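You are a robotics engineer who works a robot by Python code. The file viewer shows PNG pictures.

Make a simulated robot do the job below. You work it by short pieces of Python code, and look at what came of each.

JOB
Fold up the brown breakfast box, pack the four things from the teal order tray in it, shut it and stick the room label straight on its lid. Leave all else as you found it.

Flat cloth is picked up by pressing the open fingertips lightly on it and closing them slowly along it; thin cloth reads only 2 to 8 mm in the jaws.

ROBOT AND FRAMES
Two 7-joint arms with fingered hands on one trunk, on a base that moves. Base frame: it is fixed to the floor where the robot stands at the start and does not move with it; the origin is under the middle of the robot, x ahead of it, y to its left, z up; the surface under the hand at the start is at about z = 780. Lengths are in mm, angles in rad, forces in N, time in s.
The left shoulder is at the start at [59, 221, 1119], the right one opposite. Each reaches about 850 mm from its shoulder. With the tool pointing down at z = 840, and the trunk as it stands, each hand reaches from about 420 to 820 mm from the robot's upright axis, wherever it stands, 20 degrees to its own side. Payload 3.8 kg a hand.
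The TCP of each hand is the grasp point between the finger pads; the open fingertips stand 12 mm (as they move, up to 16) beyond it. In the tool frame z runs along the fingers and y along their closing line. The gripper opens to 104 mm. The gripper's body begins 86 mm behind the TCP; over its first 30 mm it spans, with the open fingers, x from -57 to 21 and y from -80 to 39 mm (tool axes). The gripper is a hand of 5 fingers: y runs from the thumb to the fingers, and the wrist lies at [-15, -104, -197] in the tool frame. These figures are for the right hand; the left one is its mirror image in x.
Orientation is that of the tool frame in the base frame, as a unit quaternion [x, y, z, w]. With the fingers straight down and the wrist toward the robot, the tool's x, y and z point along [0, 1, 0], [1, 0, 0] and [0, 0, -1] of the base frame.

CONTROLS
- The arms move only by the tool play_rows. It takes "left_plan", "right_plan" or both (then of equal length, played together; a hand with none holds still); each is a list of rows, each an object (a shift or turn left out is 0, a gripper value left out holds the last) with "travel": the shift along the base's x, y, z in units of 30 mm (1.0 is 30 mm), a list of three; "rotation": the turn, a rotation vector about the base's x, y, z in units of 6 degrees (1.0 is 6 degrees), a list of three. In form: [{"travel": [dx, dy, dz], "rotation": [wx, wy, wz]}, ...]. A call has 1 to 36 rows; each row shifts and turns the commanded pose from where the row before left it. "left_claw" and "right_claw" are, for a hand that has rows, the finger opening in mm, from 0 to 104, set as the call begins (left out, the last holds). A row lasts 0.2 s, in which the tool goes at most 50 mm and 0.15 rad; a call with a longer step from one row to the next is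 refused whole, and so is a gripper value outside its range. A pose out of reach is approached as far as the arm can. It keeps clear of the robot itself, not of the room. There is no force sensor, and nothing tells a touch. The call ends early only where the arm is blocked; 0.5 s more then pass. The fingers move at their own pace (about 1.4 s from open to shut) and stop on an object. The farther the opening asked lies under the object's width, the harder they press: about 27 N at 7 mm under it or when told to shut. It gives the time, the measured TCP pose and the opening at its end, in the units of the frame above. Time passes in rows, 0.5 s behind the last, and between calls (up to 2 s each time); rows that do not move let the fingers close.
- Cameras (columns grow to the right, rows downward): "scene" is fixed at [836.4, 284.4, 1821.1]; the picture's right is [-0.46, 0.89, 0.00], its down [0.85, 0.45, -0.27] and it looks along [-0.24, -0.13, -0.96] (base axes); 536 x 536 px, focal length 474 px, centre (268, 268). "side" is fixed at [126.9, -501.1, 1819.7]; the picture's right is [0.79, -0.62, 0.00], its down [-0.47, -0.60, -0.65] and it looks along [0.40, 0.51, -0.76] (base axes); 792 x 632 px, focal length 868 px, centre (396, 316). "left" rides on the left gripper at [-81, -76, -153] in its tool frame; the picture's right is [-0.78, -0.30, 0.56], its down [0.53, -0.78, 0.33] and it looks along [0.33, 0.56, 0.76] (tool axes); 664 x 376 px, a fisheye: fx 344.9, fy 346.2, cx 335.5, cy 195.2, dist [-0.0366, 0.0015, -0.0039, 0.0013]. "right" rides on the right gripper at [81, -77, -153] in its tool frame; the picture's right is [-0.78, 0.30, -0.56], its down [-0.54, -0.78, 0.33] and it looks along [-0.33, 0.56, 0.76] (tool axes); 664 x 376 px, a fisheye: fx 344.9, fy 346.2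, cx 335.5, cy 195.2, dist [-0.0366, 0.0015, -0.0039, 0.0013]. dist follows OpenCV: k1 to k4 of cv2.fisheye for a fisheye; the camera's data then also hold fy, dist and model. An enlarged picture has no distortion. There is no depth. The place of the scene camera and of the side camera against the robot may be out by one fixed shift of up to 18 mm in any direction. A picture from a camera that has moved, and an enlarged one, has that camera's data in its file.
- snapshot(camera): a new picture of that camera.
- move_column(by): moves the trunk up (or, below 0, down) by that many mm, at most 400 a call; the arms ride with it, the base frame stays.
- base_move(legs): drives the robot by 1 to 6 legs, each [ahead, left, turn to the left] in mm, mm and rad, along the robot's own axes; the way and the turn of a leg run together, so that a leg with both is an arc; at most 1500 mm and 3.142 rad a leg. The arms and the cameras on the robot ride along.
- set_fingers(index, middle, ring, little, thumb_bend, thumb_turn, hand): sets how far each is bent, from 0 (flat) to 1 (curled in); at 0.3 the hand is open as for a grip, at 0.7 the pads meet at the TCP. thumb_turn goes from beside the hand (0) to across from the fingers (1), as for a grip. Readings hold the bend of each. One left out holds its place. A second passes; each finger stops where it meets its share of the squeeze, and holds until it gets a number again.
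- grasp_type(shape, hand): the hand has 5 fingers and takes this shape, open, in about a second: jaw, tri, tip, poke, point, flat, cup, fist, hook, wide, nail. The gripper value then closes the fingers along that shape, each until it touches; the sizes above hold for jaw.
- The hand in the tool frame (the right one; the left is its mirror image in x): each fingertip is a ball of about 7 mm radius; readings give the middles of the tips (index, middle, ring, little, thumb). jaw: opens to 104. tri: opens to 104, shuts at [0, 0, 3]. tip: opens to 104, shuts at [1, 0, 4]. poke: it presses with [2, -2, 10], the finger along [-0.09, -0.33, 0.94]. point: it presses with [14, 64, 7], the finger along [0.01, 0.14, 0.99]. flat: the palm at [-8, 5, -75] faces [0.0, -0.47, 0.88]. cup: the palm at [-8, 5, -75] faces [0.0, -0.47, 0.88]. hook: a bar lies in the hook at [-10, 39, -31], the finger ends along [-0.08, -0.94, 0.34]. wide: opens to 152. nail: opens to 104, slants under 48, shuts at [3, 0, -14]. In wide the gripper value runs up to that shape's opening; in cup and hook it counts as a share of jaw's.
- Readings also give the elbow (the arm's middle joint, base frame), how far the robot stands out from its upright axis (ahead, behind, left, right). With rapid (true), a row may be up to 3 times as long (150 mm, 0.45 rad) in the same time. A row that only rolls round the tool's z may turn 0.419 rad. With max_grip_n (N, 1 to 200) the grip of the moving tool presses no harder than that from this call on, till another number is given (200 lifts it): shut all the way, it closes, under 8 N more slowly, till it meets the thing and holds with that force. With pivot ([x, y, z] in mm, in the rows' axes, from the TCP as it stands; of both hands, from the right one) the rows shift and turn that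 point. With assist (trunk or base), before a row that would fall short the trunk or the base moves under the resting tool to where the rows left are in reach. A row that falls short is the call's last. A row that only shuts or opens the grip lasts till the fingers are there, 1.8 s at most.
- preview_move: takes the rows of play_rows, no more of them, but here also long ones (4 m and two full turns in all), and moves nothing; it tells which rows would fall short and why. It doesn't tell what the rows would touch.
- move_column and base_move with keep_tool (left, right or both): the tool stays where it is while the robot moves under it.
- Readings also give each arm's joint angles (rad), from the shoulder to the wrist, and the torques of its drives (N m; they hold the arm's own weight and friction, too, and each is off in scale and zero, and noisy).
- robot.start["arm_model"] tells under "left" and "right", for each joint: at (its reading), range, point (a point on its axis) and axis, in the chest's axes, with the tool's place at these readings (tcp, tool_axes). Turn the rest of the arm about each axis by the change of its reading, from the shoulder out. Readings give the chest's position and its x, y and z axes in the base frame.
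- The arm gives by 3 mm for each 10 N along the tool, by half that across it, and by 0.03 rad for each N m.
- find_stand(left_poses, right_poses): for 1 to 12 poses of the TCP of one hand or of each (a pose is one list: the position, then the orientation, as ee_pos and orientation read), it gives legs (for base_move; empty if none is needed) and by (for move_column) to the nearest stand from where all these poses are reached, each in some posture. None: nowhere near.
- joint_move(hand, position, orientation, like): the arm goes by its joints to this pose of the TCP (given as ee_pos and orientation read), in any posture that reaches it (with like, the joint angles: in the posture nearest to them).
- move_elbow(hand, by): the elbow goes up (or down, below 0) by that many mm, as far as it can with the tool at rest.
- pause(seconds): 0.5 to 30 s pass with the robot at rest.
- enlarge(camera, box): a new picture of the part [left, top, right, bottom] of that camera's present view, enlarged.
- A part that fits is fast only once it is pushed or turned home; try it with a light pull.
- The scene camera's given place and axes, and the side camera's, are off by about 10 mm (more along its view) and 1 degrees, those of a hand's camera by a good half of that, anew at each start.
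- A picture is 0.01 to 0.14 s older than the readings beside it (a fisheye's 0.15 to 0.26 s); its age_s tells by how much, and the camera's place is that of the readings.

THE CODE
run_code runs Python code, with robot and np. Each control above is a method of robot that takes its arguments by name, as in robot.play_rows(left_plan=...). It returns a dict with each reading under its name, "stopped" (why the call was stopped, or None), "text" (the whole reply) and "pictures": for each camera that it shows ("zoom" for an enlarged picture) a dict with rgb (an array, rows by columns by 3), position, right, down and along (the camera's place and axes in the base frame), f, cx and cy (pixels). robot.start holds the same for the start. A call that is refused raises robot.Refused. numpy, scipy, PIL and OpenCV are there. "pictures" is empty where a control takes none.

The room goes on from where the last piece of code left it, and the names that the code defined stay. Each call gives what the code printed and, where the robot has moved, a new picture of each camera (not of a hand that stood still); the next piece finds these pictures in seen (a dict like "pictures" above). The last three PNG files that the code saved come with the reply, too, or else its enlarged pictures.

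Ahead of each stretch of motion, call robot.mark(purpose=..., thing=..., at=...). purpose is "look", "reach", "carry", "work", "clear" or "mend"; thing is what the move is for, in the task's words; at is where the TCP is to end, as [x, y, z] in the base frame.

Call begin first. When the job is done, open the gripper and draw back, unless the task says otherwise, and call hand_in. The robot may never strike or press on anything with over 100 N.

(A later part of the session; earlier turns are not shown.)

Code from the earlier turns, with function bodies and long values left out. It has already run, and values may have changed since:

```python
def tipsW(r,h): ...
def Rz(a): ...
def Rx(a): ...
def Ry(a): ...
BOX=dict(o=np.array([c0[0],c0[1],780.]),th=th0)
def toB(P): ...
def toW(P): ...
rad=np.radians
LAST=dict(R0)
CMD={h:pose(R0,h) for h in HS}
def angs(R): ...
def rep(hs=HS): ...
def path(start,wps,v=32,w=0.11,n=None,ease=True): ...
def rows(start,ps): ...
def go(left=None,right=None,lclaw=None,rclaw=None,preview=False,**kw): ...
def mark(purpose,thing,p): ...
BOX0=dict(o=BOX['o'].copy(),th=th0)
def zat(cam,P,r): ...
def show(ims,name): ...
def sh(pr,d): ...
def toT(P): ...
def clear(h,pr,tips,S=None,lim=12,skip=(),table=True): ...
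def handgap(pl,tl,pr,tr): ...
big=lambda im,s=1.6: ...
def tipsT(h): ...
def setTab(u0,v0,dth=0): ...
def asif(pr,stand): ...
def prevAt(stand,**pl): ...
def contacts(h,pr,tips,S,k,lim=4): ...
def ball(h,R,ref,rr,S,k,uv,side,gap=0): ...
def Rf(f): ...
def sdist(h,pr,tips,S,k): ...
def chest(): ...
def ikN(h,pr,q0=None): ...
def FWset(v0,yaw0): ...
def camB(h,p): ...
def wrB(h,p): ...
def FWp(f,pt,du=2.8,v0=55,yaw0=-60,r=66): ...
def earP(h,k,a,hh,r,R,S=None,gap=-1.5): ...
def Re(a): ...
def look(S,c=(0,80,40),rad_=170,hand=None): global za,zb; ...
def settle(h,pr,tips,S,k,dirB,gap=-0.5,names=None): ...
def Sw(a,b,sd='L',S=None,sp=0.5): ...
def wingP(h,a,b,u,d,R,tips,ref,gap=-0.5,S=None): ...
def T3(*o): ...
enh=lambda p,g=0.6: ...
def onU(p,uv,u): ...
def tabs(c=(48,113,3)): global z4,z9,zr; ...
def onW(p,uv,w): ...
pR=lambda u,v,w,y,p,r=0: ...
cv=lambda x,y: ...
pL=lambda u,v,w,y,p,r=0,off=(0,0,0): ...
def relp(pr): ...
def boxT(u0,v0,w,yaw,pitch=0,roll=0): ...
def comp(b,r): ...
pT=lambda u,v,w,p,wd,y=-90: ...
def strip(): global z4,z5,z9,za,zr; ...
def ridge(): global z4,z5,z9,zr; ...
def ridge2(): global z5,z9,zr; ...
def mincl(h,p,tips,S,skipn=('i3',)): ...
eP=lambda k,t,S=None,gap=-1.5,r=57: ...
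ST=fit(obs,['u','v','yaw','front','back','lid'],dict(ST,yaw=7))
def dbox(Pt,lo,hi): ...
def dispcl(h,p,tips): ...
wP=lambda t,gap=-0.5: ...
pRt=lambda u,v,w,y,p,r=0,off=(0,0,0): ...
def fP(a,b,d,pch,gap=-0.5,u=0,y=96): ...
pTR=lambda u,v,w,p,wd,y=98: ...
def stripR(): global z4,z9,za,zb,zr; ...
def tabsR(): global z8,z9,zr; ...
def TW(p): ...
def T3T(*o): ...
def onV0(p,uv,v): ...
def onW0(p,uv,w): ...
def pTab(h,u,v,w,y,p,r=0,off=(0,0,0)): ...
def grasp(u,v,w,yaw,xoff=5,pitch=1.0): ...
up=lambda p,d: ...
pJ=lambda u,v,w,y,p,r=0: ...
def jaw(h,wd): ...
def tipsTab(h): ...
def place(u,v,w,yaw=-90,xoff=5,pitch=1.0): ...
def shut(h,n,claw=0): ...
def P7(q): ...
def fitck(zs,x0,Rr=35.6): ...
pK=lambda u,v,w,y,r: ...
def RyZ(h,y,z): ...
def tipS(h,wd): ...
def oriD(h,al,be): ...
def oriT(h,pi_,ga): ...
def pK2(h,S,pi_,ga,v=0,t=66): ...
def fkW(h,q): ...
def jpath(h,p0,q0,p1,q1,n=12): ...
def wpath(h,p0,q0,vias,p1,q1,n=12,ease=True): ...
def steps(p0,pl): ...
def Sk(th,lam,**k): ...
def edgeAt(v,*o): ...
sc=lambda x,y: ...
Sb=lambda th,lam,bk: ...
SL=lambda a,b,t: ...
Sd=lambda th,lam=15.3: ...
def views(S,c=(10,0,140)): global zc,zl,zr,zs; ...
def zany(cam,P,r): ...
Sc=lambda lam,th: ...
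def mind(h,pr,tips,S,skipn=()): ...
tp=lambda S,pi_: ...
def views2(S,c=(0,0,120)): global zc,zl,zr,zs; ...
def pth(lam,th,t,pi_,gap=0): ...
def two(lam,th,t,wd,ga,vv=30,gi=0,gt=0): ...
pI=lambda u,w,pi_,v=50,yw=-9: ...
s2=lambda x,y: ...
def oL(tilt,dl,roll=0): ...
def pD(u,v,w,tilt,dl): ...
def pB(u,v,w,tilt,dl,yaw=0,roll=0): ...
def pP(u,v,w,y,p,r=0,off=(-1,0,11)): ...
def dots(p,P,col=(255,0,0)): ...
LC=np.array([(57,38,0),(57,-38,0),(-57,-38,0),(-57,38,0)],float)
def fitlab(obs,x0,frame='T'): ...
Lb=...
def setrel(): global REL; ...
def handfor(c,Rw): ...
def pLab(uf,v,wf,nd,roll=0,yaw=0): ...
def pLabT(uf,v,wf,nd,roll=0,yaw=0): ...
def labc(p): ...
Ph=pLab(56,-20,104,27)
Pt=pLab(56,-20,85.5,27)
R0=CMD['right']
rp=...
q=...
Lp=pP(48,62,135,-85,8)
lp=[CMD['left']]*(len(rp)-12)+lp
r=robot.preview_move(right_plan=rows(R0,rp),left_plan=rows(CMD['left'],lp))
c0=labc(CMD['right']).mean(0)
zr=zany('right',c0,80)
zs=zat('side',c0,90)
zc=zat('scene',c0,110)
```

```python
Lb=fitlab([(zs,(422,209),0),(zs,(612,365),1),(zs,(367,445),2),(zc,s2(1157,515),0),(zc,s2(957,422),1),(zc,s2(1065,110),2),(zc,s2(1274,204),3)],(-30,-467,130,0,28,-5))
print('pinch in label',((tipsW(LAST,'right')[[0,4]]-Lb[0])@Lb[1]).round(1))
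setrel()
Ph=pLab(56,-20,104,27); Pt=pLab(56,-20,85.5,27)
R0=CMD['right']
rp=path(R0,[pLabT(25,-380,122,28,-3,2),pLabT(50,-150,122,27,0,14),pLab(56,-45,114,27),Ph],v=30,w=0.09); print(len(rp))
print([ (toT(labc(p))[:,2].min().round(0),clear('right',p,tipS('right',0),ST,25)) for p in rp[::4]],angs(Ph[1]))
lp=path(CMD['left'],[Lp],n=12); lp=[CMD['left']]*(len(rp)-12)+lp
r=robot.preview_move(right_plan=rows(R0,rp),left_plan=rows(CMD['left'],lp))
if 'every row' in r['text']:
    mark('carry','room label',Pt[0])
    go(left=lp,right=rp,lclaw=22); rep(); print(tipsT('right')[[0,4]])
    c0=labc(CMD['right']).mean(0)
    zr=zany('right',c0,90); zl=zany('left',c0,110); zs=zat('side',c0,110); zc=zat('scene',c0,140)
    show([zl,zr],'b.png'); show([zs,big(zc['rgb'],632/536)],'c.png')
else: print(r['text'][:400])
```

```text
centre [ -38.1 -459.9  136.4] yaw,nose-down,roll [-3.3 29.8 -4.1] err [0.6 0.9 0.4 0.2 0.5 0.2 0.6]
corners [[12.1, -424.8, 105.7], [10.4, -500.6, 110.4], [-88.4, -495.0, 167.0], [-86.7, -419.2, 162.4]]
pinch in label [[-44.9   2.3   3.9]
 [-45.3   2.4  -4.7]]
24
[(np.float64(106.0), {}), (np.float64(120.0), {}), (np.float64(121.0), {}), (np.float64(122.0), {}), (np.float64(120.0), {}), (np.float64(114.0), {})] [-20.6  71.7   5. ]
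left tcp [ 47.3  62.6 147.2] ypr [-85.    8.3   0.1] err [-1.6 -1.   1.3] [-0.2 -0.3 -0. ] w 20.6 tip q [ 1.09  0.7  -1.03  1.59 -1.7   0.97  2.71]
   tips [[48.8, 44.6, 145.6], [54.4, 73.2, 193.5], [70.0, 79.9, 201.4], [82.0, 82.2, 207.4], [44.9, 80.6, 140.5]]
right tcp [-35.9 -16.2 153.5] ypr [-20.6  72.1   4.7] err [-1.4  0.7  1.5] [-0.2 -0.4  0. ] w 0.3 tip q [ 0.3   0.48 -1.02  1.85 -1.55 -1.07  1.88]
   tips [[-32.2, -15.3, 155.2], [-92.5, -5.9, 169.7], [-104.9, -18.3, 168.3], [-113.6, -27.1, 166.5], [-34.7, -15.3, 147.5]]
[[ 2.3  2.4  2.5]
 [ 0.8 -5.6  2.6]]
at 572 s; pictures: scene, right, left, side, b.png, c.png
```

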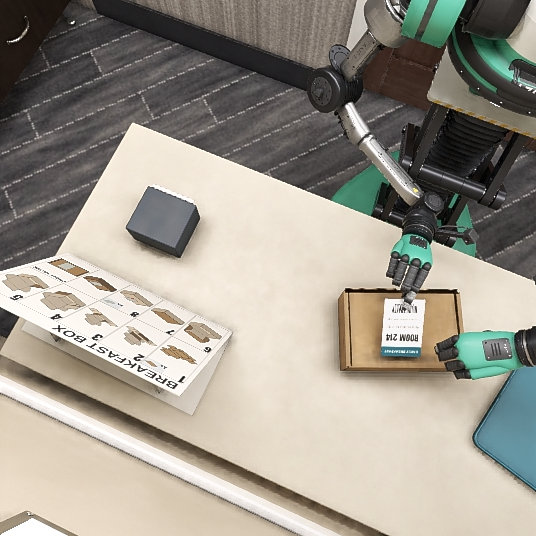

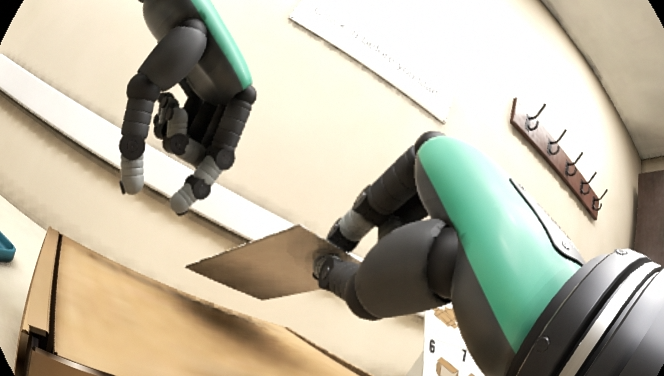

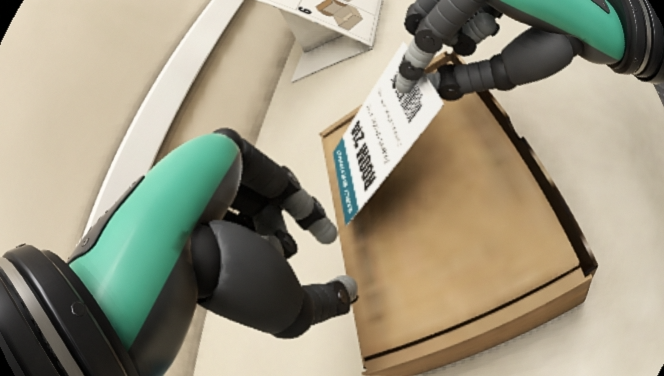

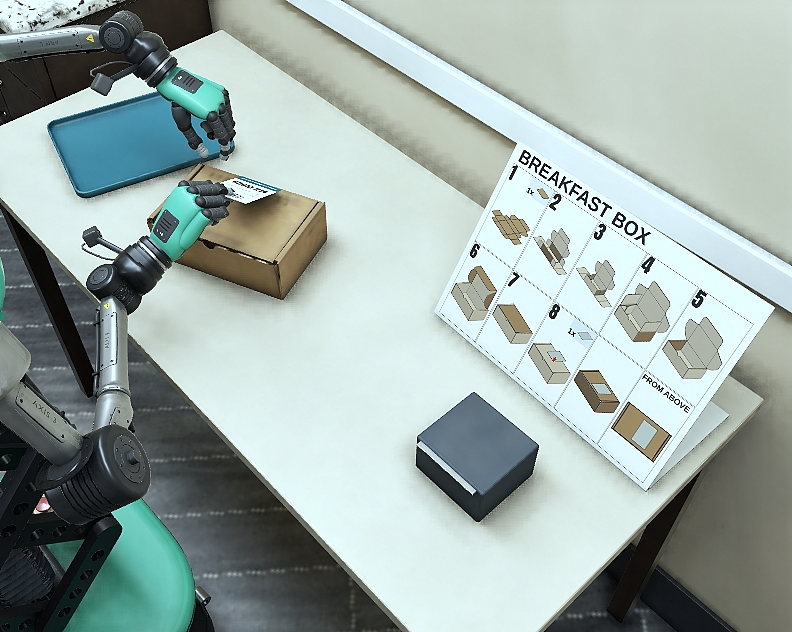

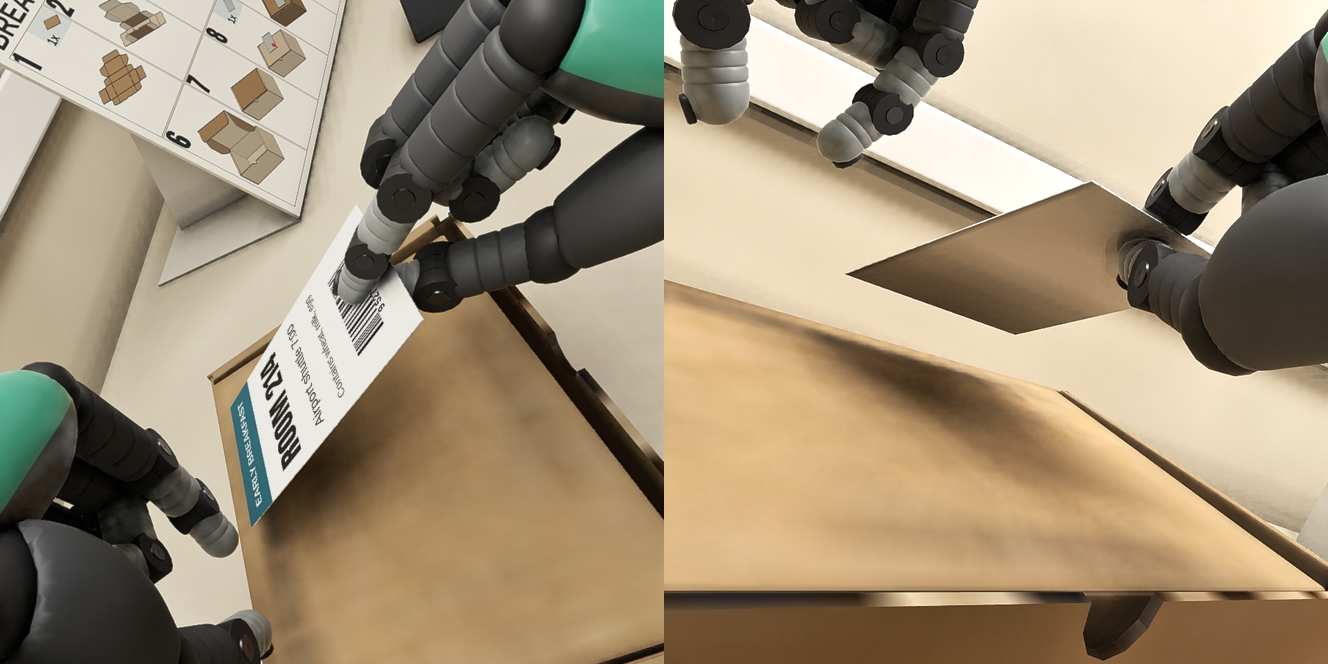

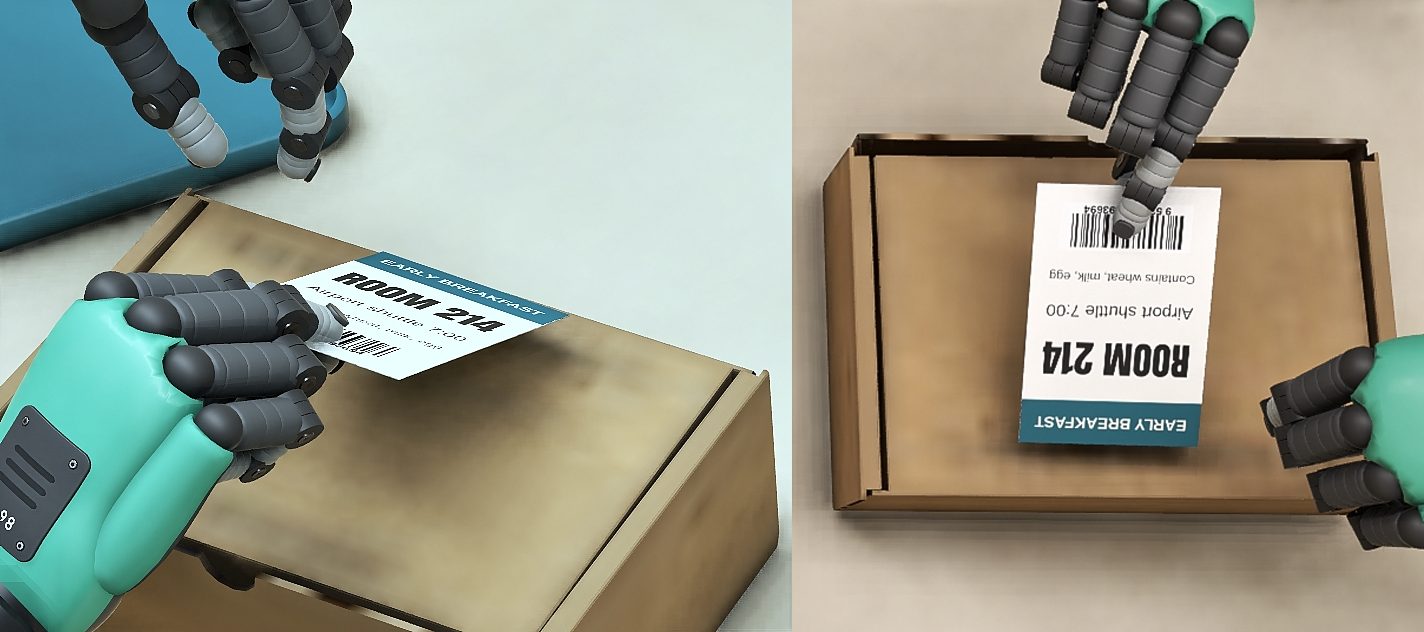

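```python
Lb=fitlab([(zs,(385,252),0),(zs,(568,315),1),(zs,(400,379),2),(zc,s2(1198,446),0),(zc,s2(1018,443),1),(zc,s2(1037,183),2),(zc,s2(1221,187),3),(zl,(252,527),0),(zl,(231,403),1),(zl,(358,205),2),(zl,(424,319),3),(zr,(846-664,274),0),(zr,(1015-664,334),1),(zr,(1091-664,180),3)],(0,-20,130,0,28,0),'B')
print('pinch in label',((tipsW(LAST,'right')[[0,4]]-Lb[0])@Lb[1]).round(1))
print('lid BR',T3((zs,(737,367)),(zc,s2(888,490))),T3((zs,(737,367)),(zc,s2(888,490)),(zr,(1059-664,392))))
print('lid BL',onW(zs,(210,200),85.5))
for n,p,w in [('FR',(874,155),80.5),('FL',(1349,160),80.5),('BR',(888,490),85.3),('back edge',(1300,494),85.3)]: print(n,onW(zc,s2(*p),w))
print('left tips',T3((zs,(205,146)),(zr,(720-664,98))),T3((zs,(297,162)),(zr,(842-664,141)),(zl,(216,536))),toB(tipsW(LAST,'left'))[[4,0]].round(1))
```

```text
centre [  3.9 -17.4 132.5] yaw,nose-down,roll [-0.8 26.6  0.4] err [0.7 0.3 1.  1.7 1.8 0.4 0.8 1.1 2.1 1.  0.4 1.4 0.5 0.6]
corners [[55.6, 19.8, 107.2], [54.2, -56.1, 106.7], [-47.7, -54.7, 157.8], [-46.3, 21.3, 158.3]]
pinch in label [[-42.5   1.6   4.1]
 [-41.3   1.6  -4. ]]
lid BR (array([  75.5, -109. ,   85.6]), 0.8) (array([  74.6, -109.8,   86.4]), 1.6)
lid BL [ 74.8 108.2  85.5]
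FR [ -74.8 -108.7   80.5]
FL [-75.5 108.2  80.5]
BR [  75.2 -108.2   85.3]
back edge [74.6 71.6 85.3]
left tips (array([ 43.8,  80.1, 142. ]), 0.1) (array([ 47.9,  44.8, 145.1]), 1.0) [[ 44.9  80.6 140.5]
 [ 48.8  44.6 145.6]]
at 572 s; pictures: none, as the robot has not moved
```

```python
setrel()
Pa=pLab(56.5,-19.5,87,26,0,0.3); Pb=pLab(56.5,-19.5,85.2,22.5,0,0.3)
Pc=sh(Pb,(-1.7,0,-5))
for P in (Pa,Pb,Pc): print(toB(P[0]).round(1),angs(P[1]),clear('right',P,tipS('right',0),ST,30),clear('right',P,tipS('right',18),ST,15))
OFFL=tipsT('left')[[0,4]].mean(0); print(OFFL,tipsT('left')[[0,4]])
pQ=lambda u,w,v=-19.5,y=-90,p=0.3: pP(u,v,w,y,p,0,OFFL)   # w = height of the two ball centres
for u in (45,0,-45): print(ikN('left',pQ(u,93)),clear('left',pQ(u,93),tipS('left',21),ST,15))
print(handgap(pQ(45,97),tipS('left',21),Pc,tipS('right',18)))
rp=path(CMD['right'],[Pa,Pb,Pc],v=6,w=0.03); lp=path(CMD['left'],[pQ(47,128,5),pQ(46,110)],n=len(rp)); print(len(rp))
r=robot.preview_move(right_plan=rows(CMD['right'],rp),left_plan=rows(CMD['left'],lp)); print(r['text'][:100])
```

```text
[-33.3 -20.  131.1] [-19.3  72.5   4.8] {'front:t1': 23, 'lid:t2': 26, 'lid:t1': 26, 'tuck:t1': 26, 'front:t2': 27, 'lid:t3': 29, 'tuck:t2': 30} {}
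[-35.9 -20.1 123.7] [-19.   75.8   6. ] {'front:t1': 13, 'lid:t1': 16, 'tuck:t1': 16, 'front:t2': 17, 'table:wrist': 17, 'lid:t2': 18, 'tuck:t2': 20, 'lid:t3': 21} {'front:t1': 8, 'lid:t2': 11, 'front:t2': 12, 'lid:t1': 12, 'tuck:t1': 12, 'lid:t3': 13, 'tuck:t2': 14}
[-37.6 -20.1 118.7] [-19.   75.8   6. ] {'front:t1': 8, 'front:t2': 12, 'lid:t1': 12, 'tuck:t1': 12, 'table:wrist': 12, 'lid:t2': 13, 'tuck:t2': 15, 'lid:t3': 16, 'tuck:t3': 25, 'front:r2': 27, 'front:r3': 28, 'front:t3': 29} {'front:t1': 3, 'lid:t2': 6, 'front:t2': 7, 'lid:t1': 7, 'tuck:t1': 7, 'lid:t3': 8, 'tuck:t2': 9, 'table:wrist': 12}
[-0.4 -0.6  4.1] [[  0.   17.7   4.2]
 [ -0.8 -18.9   4. ]]
(array([ 1.21,  0.35, -1.18,  1.18, -1.74,  1.02,  2.62]), np.float64(0.0), np.float64(0.0), array([-102.,  372.,  296.])) {'lid:t3': 1, 'lid:i3': 2, 'lid:i2': 14}
(array([ 1.1 ,  0.38, -1.1 ,  1.4 , -1.91,  1.07,  2.77]), np.float64(0.0), np.float64(0.0), array([-113.,  388.,  272.])) {'lid:t3': 3, 'lid:i3': 3}
(array([ 0.95,  0.36, -0.99,  1.57, -2.08,  1.17,  2.87]), np.float64(0.0), np.float64(0.0), array([-133.,  393.,  239.])) {'lid:t3': 4, 'lid:i3': 5}
(55, 't1', 'i3')
10
every row is in reach
left fingertips at the last pose, as now bent (base frame): [[661.0, 448.0, 89
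at 572 s; pictures: scene, side
```

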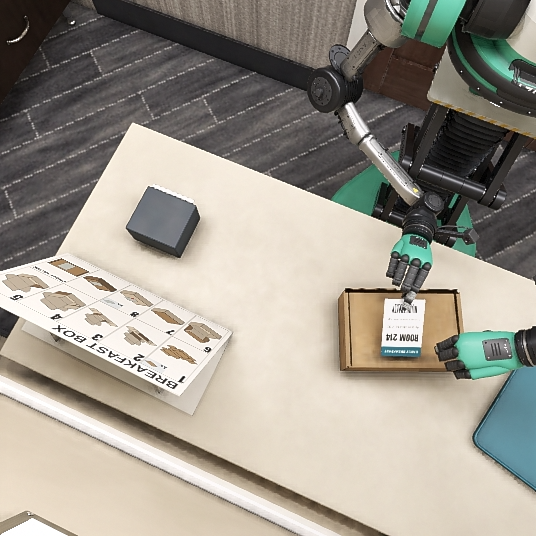

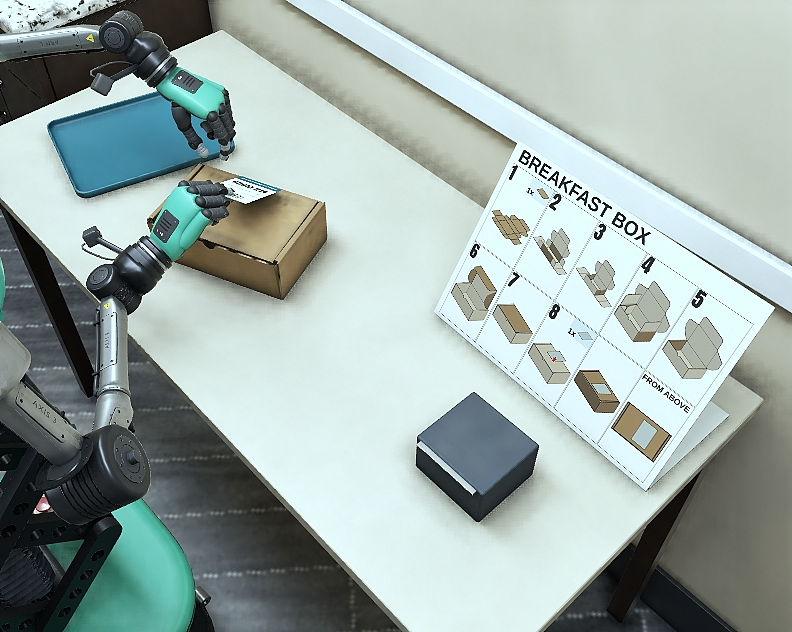

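```python
Pa=pLab(56.5,-19.5,89,26,0,0.3); Pb=pLab(56.5,-19.5,85.2,25,0,0.3); Pc=sh(Pb,(-2.6,0,-6.2))
print(toB(Pc[0]).round(1),clear('right',Pc,tipS('right',18),ST,15))
rp=path(CMD['right'],[Pa,Pb,Pc],v=5.5,w=0.03); lp=path(CMD['left'],[pQ(47,132,2),pQ(46.5,111)],n=len(rp)+1)
mark('carry','room label',Pc[0])
go(left=lp,right=rp); rep()
c0=toW((0,-20,105))
zr=zany('right',c0,90); zl=zany('left',c0,100); zs=zat('side',c0,110); zc=zat('scene',c0,140)
show([zl,zr],'b.png'); show([zs,big(zc['rgb'],632/536)],'c.png')
```

```text
[-36.7 -20.  121.5] {'front:t1': 8, 'lid:t2': 9, 'front:t2': 12, 'lid:t3': 12, 'lid:t1': 12, 'tuck:t1': 12, 'tuck:t2': 14}
left tcp [ 43.3 -19.  113.7] ypr [-89.9   0.2  -0.3] err [-3.6  1.1 -1.4] [-0.   0.3  0.1] w 20.6 tip q [ 1.22  0.35 -1.14  1.2  -1.76  1.07  2.64]
   tips [[43.3, -36.7, 109.6], [51.7, -15.7, 160.9], [67.9, -11.5, 169.4], [80.1, -11.0, 175.4], [42.4, -0.1, 109.6]]
right tcp [-37.9 -19.5 122.1] ypr [-19.4  73.2   5.1] err [-1.2  0.6  0.6] [-0.1  0.2 -0.2] w 0.3 tip q [ 0.3   0.48 -1.06  1.74 -1.64 -1.09  2.03]
   tips [[-34.2, -18.5, 123.9], [-95.0, -10.3, 137.2], [-107.1, -22.9, 135.6], [-115.6, -31.8, 133.5], [-36.6, -18.5, 116.1]]
at 574 s; pictures: scene, right, left, side, b.png, c.png
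```

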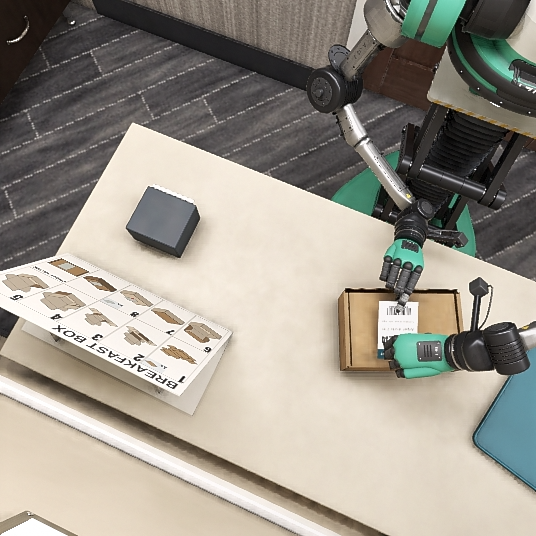

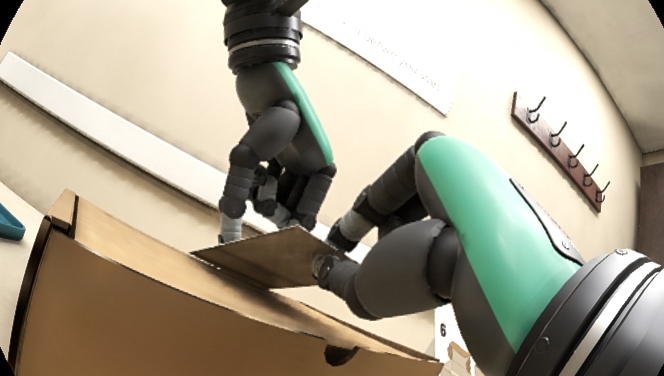

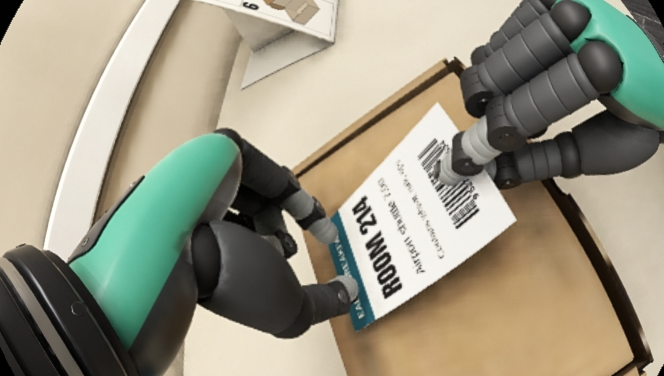

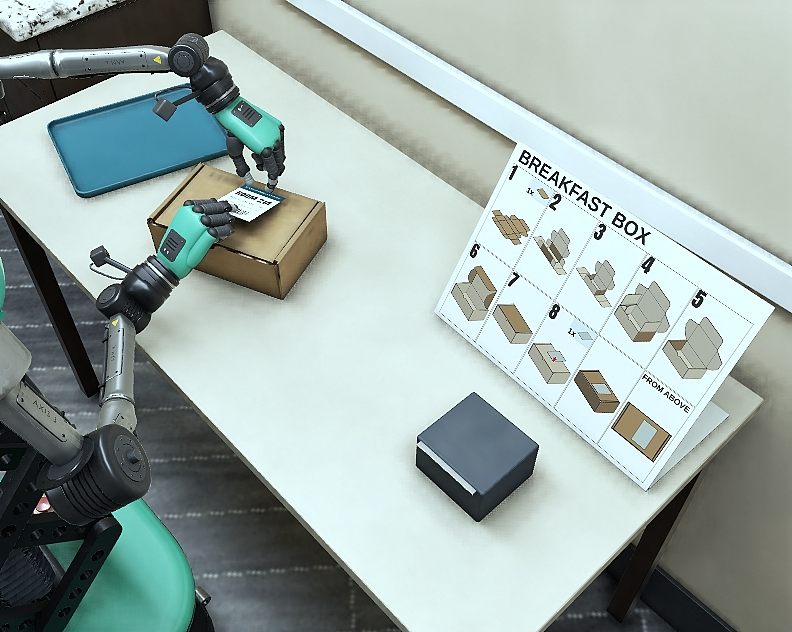

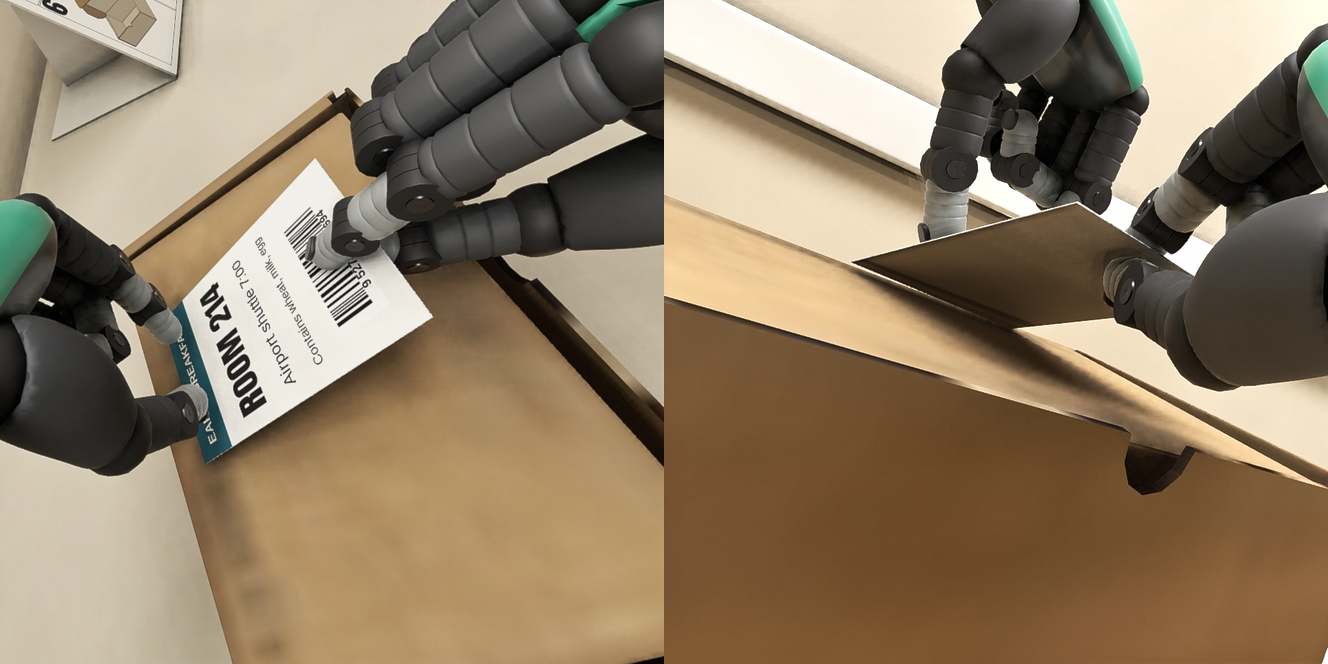

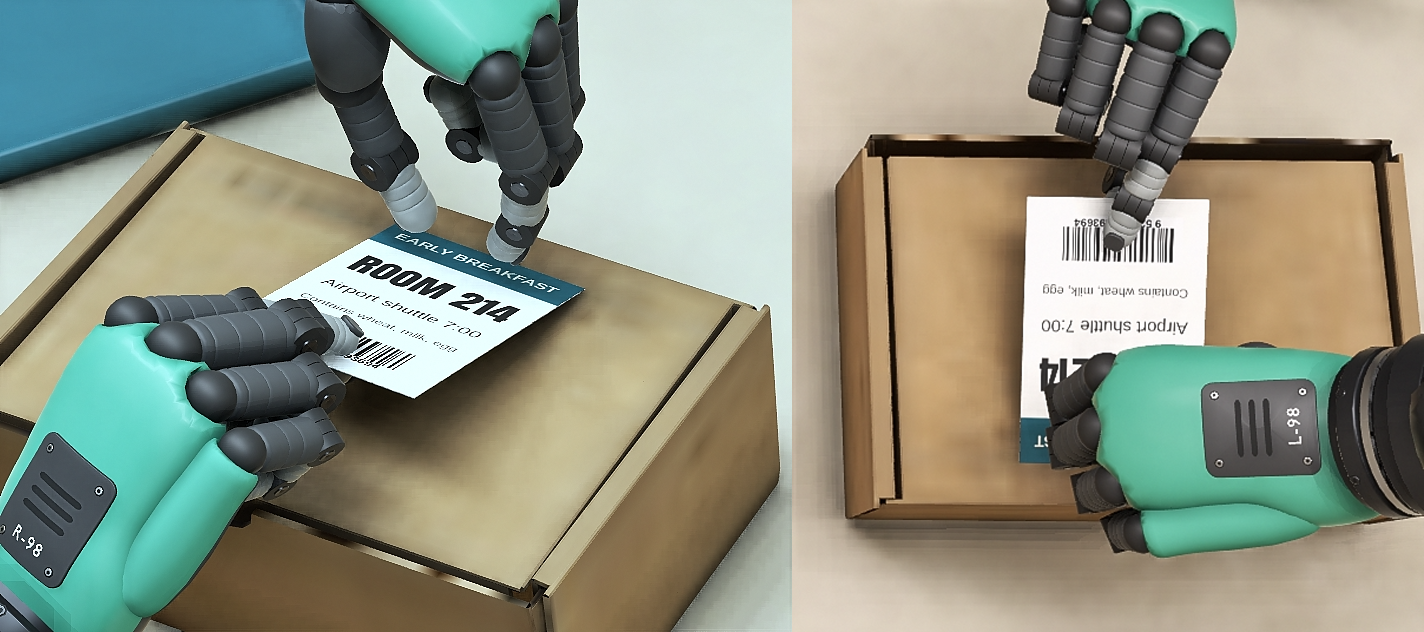

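```python
ob=[(zs,(585,289),1),(zs,(415,398),2),(zc,s2(1019,462),1),(zc,s2(1027,196),2),(zc,s2(1209,199),3),(zl,(207,463),0),(zl,(316,158),2),(zl,(432,317),3),(zr,(852-664,262),0),(zr,(1011-664,328),1),(zr,(1077-664,202),3)]
Lb=fitlab(ob,(0,-20,105,0,21,0),'B')
_=fitlab(ob[:5],(0,-20,105,0,21,0),'B')
print('pinch in label',((tipsW(LAST,'right')[[0,4]]-Lb[0])@Lb[1]).round(1))
print('left tips in label',((tipsW(LAST,'left')[[0,4]]-Lb[0])@Lb[1]).round(1))
print('left tips',T3((zs,(414,210)),(zl,(190,402))),T3((zs,(509,243)),(zl,(166,328))),toB(tipsW(LAST,'left'))[[4,0]].round(1))
print('lid BR',T3((zs,(737,302)),(zc,s2(902,499))),'FR',T3((zs,(521,587)),(zc,s2(888,156))))
```

```text
centre [  4.9 -19.6 105.6] yaw,nose-down,roll [-0.2 19.3  1.3] err [0.7 1.1 1.  0.2 0.5 2.2 1.6 1.5 2.1 1.  1.2]
corners [[59.1, 18.2, 87.6], [58.3, -57.8, 86.0], [-49.3, -57.4, 123.6], [-48.5, 18.5, 125.2]]
centre [  5.6 -20.  107. ] yaw,nose-down,roll [ 0.2 19.4  3.5] err [0.6 0.3 0.6 0.5 0.6]
corners [[60.0, 18.1, 90.3], [58.7, -57.7, 85.9], [-48.8, -58.1, 123.8], [-47.5, 17.8, 128.1]]
pinch in label [[-43.    1.1   4.3]
 [-42.7   0.9  -3.9]]
left tips in label [[ 35.  -16.5  16.8]
 [ 34.   20.1  15.7]]
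left tips (array([ 45.1,   0.3, 110. ]), 0.9) (array([ 45.8, -37.2, 108.3]), 0.7) [[ 42.4  -0.1 109.6]
 [ 43.3 -36.7 109.6]]
lid BR (array([  75.7, -108.8,   85.4]), 0.8) FR (array([ -74.8, -108.5,   81.1]), 0.0)
at 574 s; pictures: none, as the robot has not moved
```

```python
Lq=pQ(48.5,95.5,-20)
mark('work','room label',Lq[0])
go(left=path(CMD['left'],[pQ(48.5,104,-20),Lq],v=4.5)); rep()
zr=zany('right',c0,90); zl=zany('left',c0,100); zs=zat('side',c0,110); zc=zat('scene',c0,140)
show([zl,zr],'b.png'); show([zs,big(zc['rgb'],632/536)],'c.png')
```

```text
left tcp [ 48.2 -21.4 104. ] ypr [-90.    0.3  -0.1] err [-0.7 -0.9  4.4] [-0.1  0.1 -0. ] w 20.7 tip q [ 1.21  0.33 -1.14  1.17 -1.76  1.04  2.61]
   tips [[48.1, -37.9, 100.8], [56.5, -18.1, 151.2], [72.6, -13.8, 159.7], [84.8, -13.4, 165.8], [47.4, -2.6, 99.9]]
right tcp [-38.  -19.5 122.1] ypr [-19.2  73.2   5.2] err [-1.3  0.5  0.6] [ 0.   0.2 -0. ] w 0.6 tip q [ 0.3   0.48 -1.06  1.74 -1.64 -1.09  2.03]
   tips [[-34.1, -18.8, 123.8], [-95.1, -10.5, 137.2], [-107.2, -23.1, 135.6], [-115.7, -32.1, 133.5], [-37.5, -19.2, 115.9]]
at 575 s; pictures: scene, left, side, b.png, c.png
```

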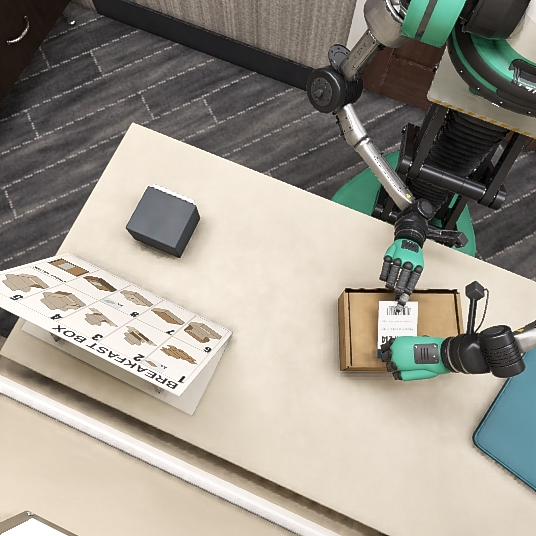

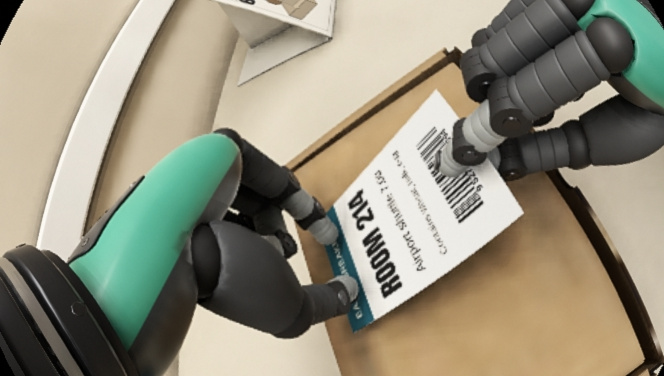

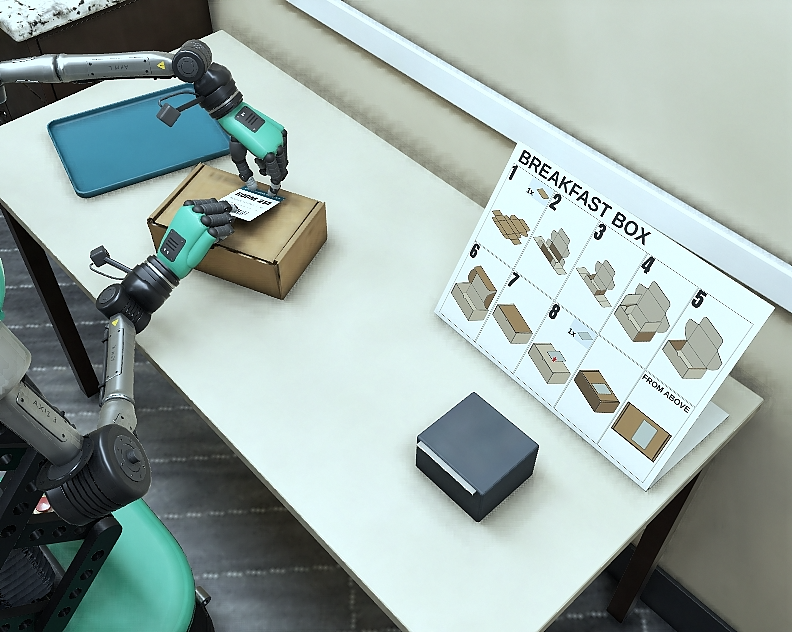

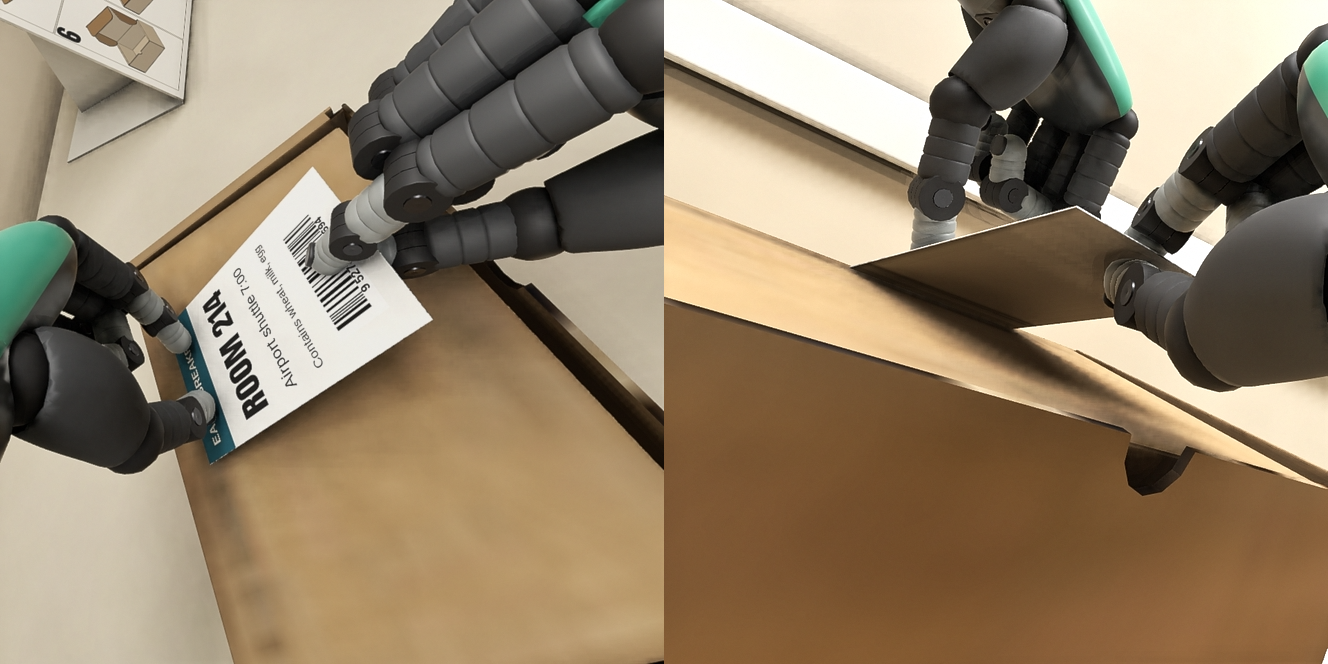

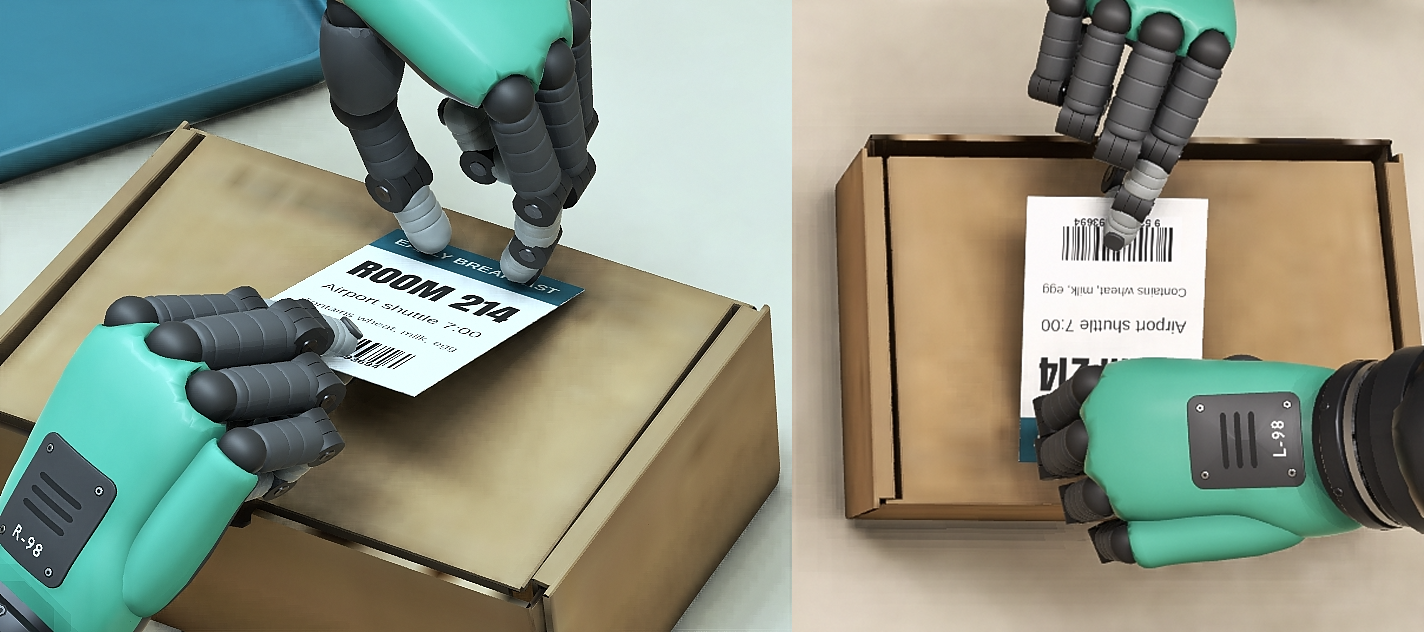

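```python
R0=CMD['right']; Rw=sh(R0,(-48,6,6))
rp=[R0]*3+path(R0,[sh(R0,(-22,2,-0.5)),Rw],v=8)
lp=[CMD['left']]*6+path(CMD['left'],[sh(CMD['left'],(0,0,-2.5))],n=len(rp)-6)
print([clear('right',p,tipS('right',16),ST,9) for p in rp[::2]])
r=robot.preview_move(right_plan=rows(R0,rp)); print(r['text'][:40])
if 'every row' in r['text']:
    mark('clear','room label',Rw[0])
    go(left=lp,right=rp,rclaw=16); rep()
    zr=zany('right',c0,90); zl=zany('left',toW((0,-20,85)),100); zs=zat('side',c0,110); zc=zat('scene',c0,140)
    show([zl,zr],'b.png'); show([zs,big(zc['rgb'],632/536)],'c.png')
```

```text
[{'front:t1': 8}, {'front:t1': 8}, {'front:t1': 9}, {'front:t2': 8}, {}, {}]
every row is in reach
right fingertips a
left tcp [ 47.9 -21.   97.2] ypr [-89.8   0.3  -0.2] err [-1.  -0.5  0.1] [-0.1  0.2  0.2] w 22.2 tip q [ 1.2   0.33 -1.15  1.17 -1.76  1.04  2.61]
   tips [[48.0, -39.1, 93.3], [56.2, -17.7, 144.4], [72.3, -13.3, 152.9], [84.5, -12.9, 158.9], [47.0, -2.2, 93.1]]
right tcp [-87.  -14.4 127.6] ypr [-19.4  73.2   5.1] err [-2.3 -0.3  0.1] [-0.1  0.2 -0.2] w 15.7 tip q [ 0.2   0.57 -1.07  1.89 -1.67 -1.14  2.  ]
   tips [[-79.6, -17.2, 141.4], [-133.6, -7.9, 137.0], [-147.1, -20.1, 134.7], [-157.9, -29.6, 134.8], [-87.9, -12.4, 111.4]]
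at 579 s; pictures: scene, right, left, side, b.png, c.png
```

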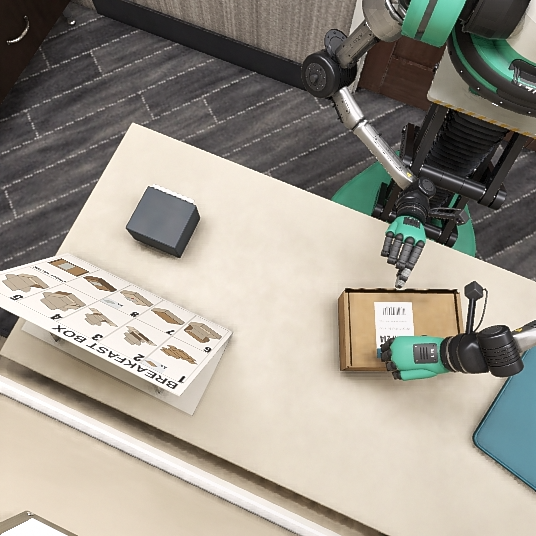

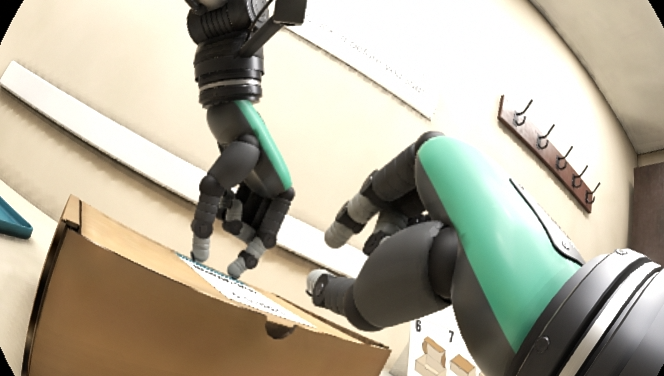

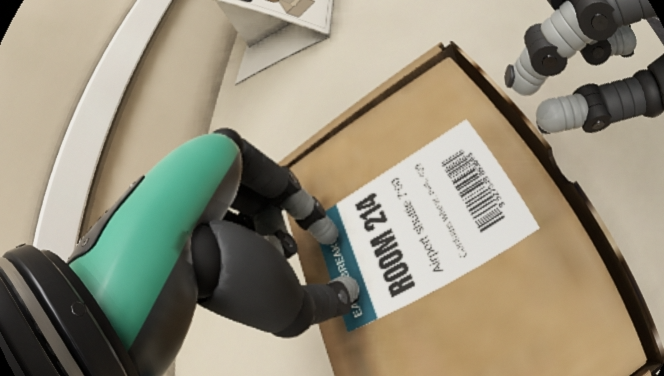

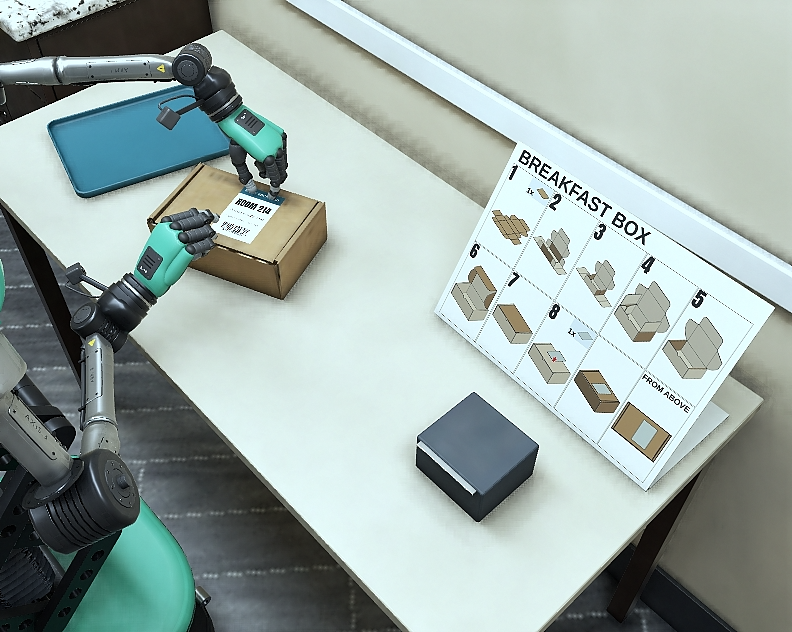

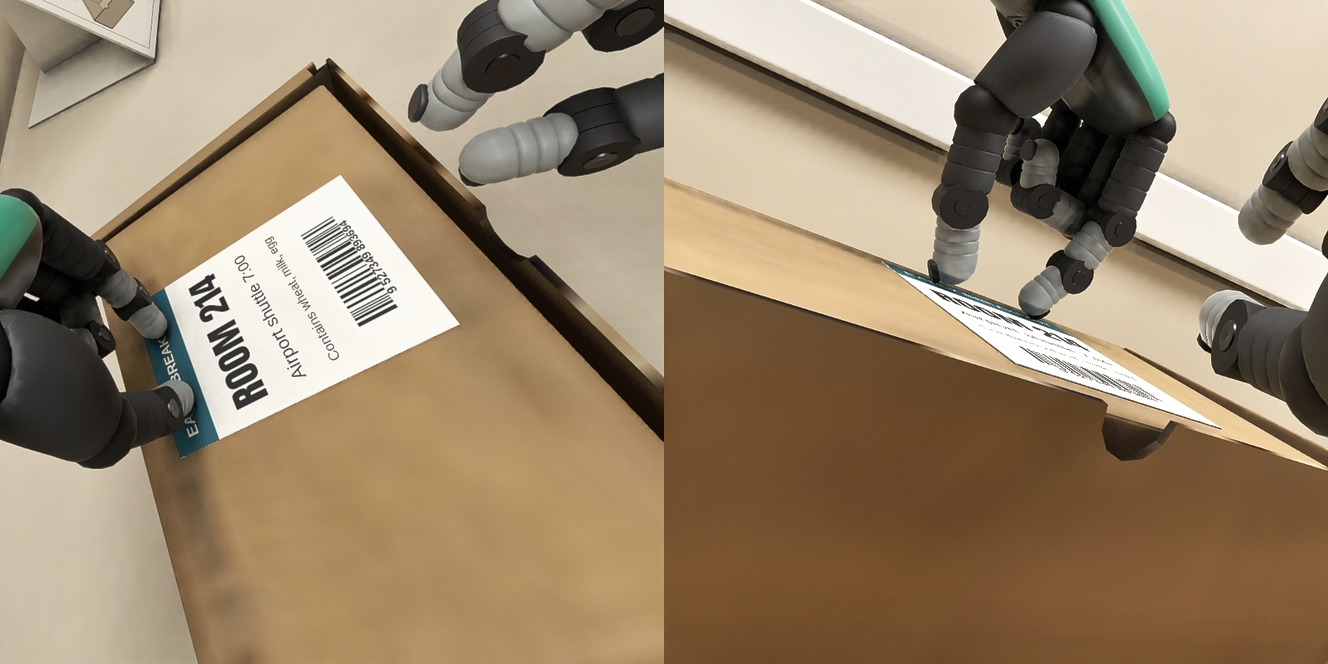

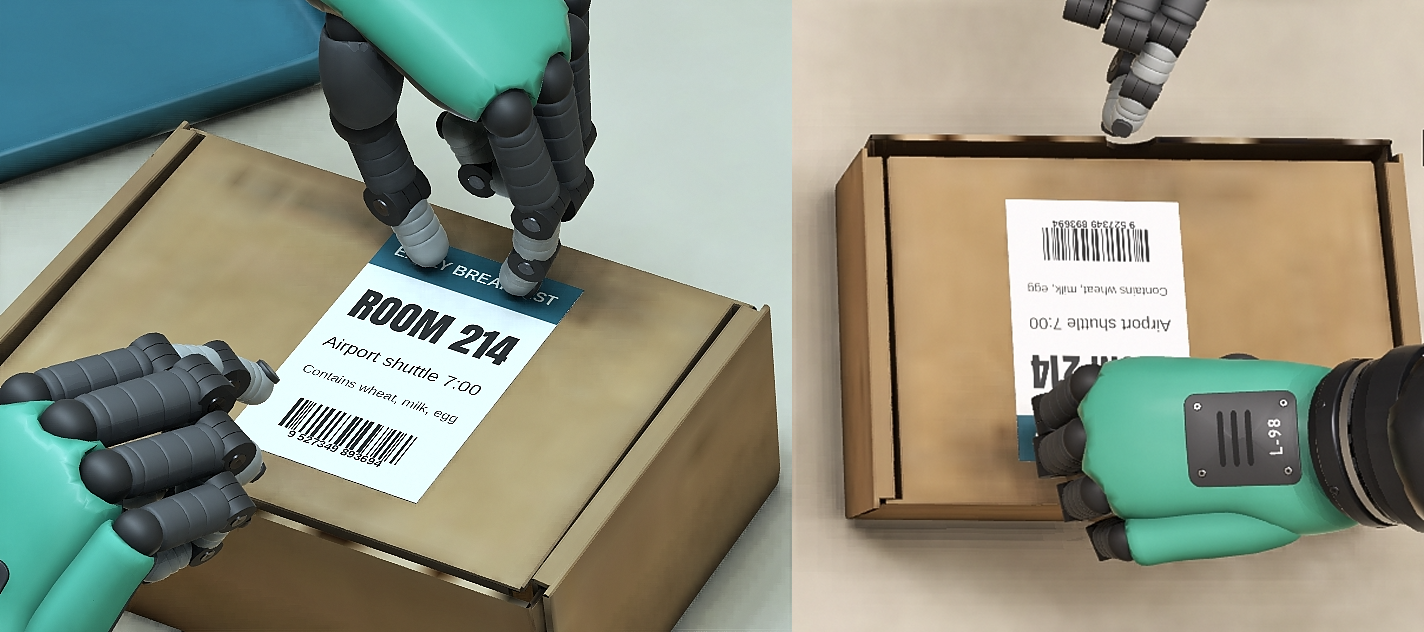

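```python
ob=[(zs,(583,289),1),(zs,(417,503),2),(zc,s2(1018,461),1),(zc,s2(1005,199),2),(zc,s2(1179,202),3),(zl,(181,459),0),(zl,(340,175),2),(zl,(460,324),3)]
_=fitlab(ob,(0,-20,85,0,0,0),'B'); _=fitlab(ob[:5],(0,-20,85,0,0,0),'B')
R0=CMD['right']; Rr=pTab('right',-105,-150,165,-8,62,0)
rp=path(R0,[(sh(R0,(-30,-45,18))[0],SL(R0,Rr,0.3)),Rr],v=26)
q=LAST['right_joint angles']
for p in rp: q,e1,e2,el=ikN('right',p,q)
print(len(rp),q.round(2),e1,[clear('right',p,tipS('right',min(104,16+15*i)),ST,22) for i,p in enumerate(rp)])
r=robot.preview_move(right_plan=rows(R0,rp)); print(r['text'][:140])
print(LAST['left_joint torques'])
```

```text
centre [  1.4 -18.6  82.3] yaw,nose-down,roll [-0.1 -1.8 -0.6] err [1.1 0.9 0.9 0.7 1.  0.7 0.7 0.8]
corners [[58.4, 19.3, 83.6], [58.3, -56.7, 84.4], [-55.6, -56.6, 80.9], [-55.5, 19.4, 80.1]]
centre [  1.7 -19.6  85.3] yaw,nose-down,roll [-0.3 -2.2  2.7] err [0.2 0.3 0.3 0.5 0.3]
corners [[58.8, 18.1, 89.2], [58.5, -57.8, 85.7], [-55.4, -57.2, 81.4], [-55.2, 18.7, 85.0]]
12 [-0.32  1.24 -0.59  2.39 -1.3  -1.28  1.99] 0.0 [{}, {}, {}, {}, {}, {}, {}, {}, {}, {}, {}, {}]
every row is in reach
right fingertips at the last pose, as now bent (base frame): [[500.0, 205.0, 956.0], [446.0, 198.0, 964.0], [437.0, 18
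[16.43, -0.6, 5.57, 2.37, 0.23, -0.44, 0.0]
at 579 s; pictures: scene, side
```

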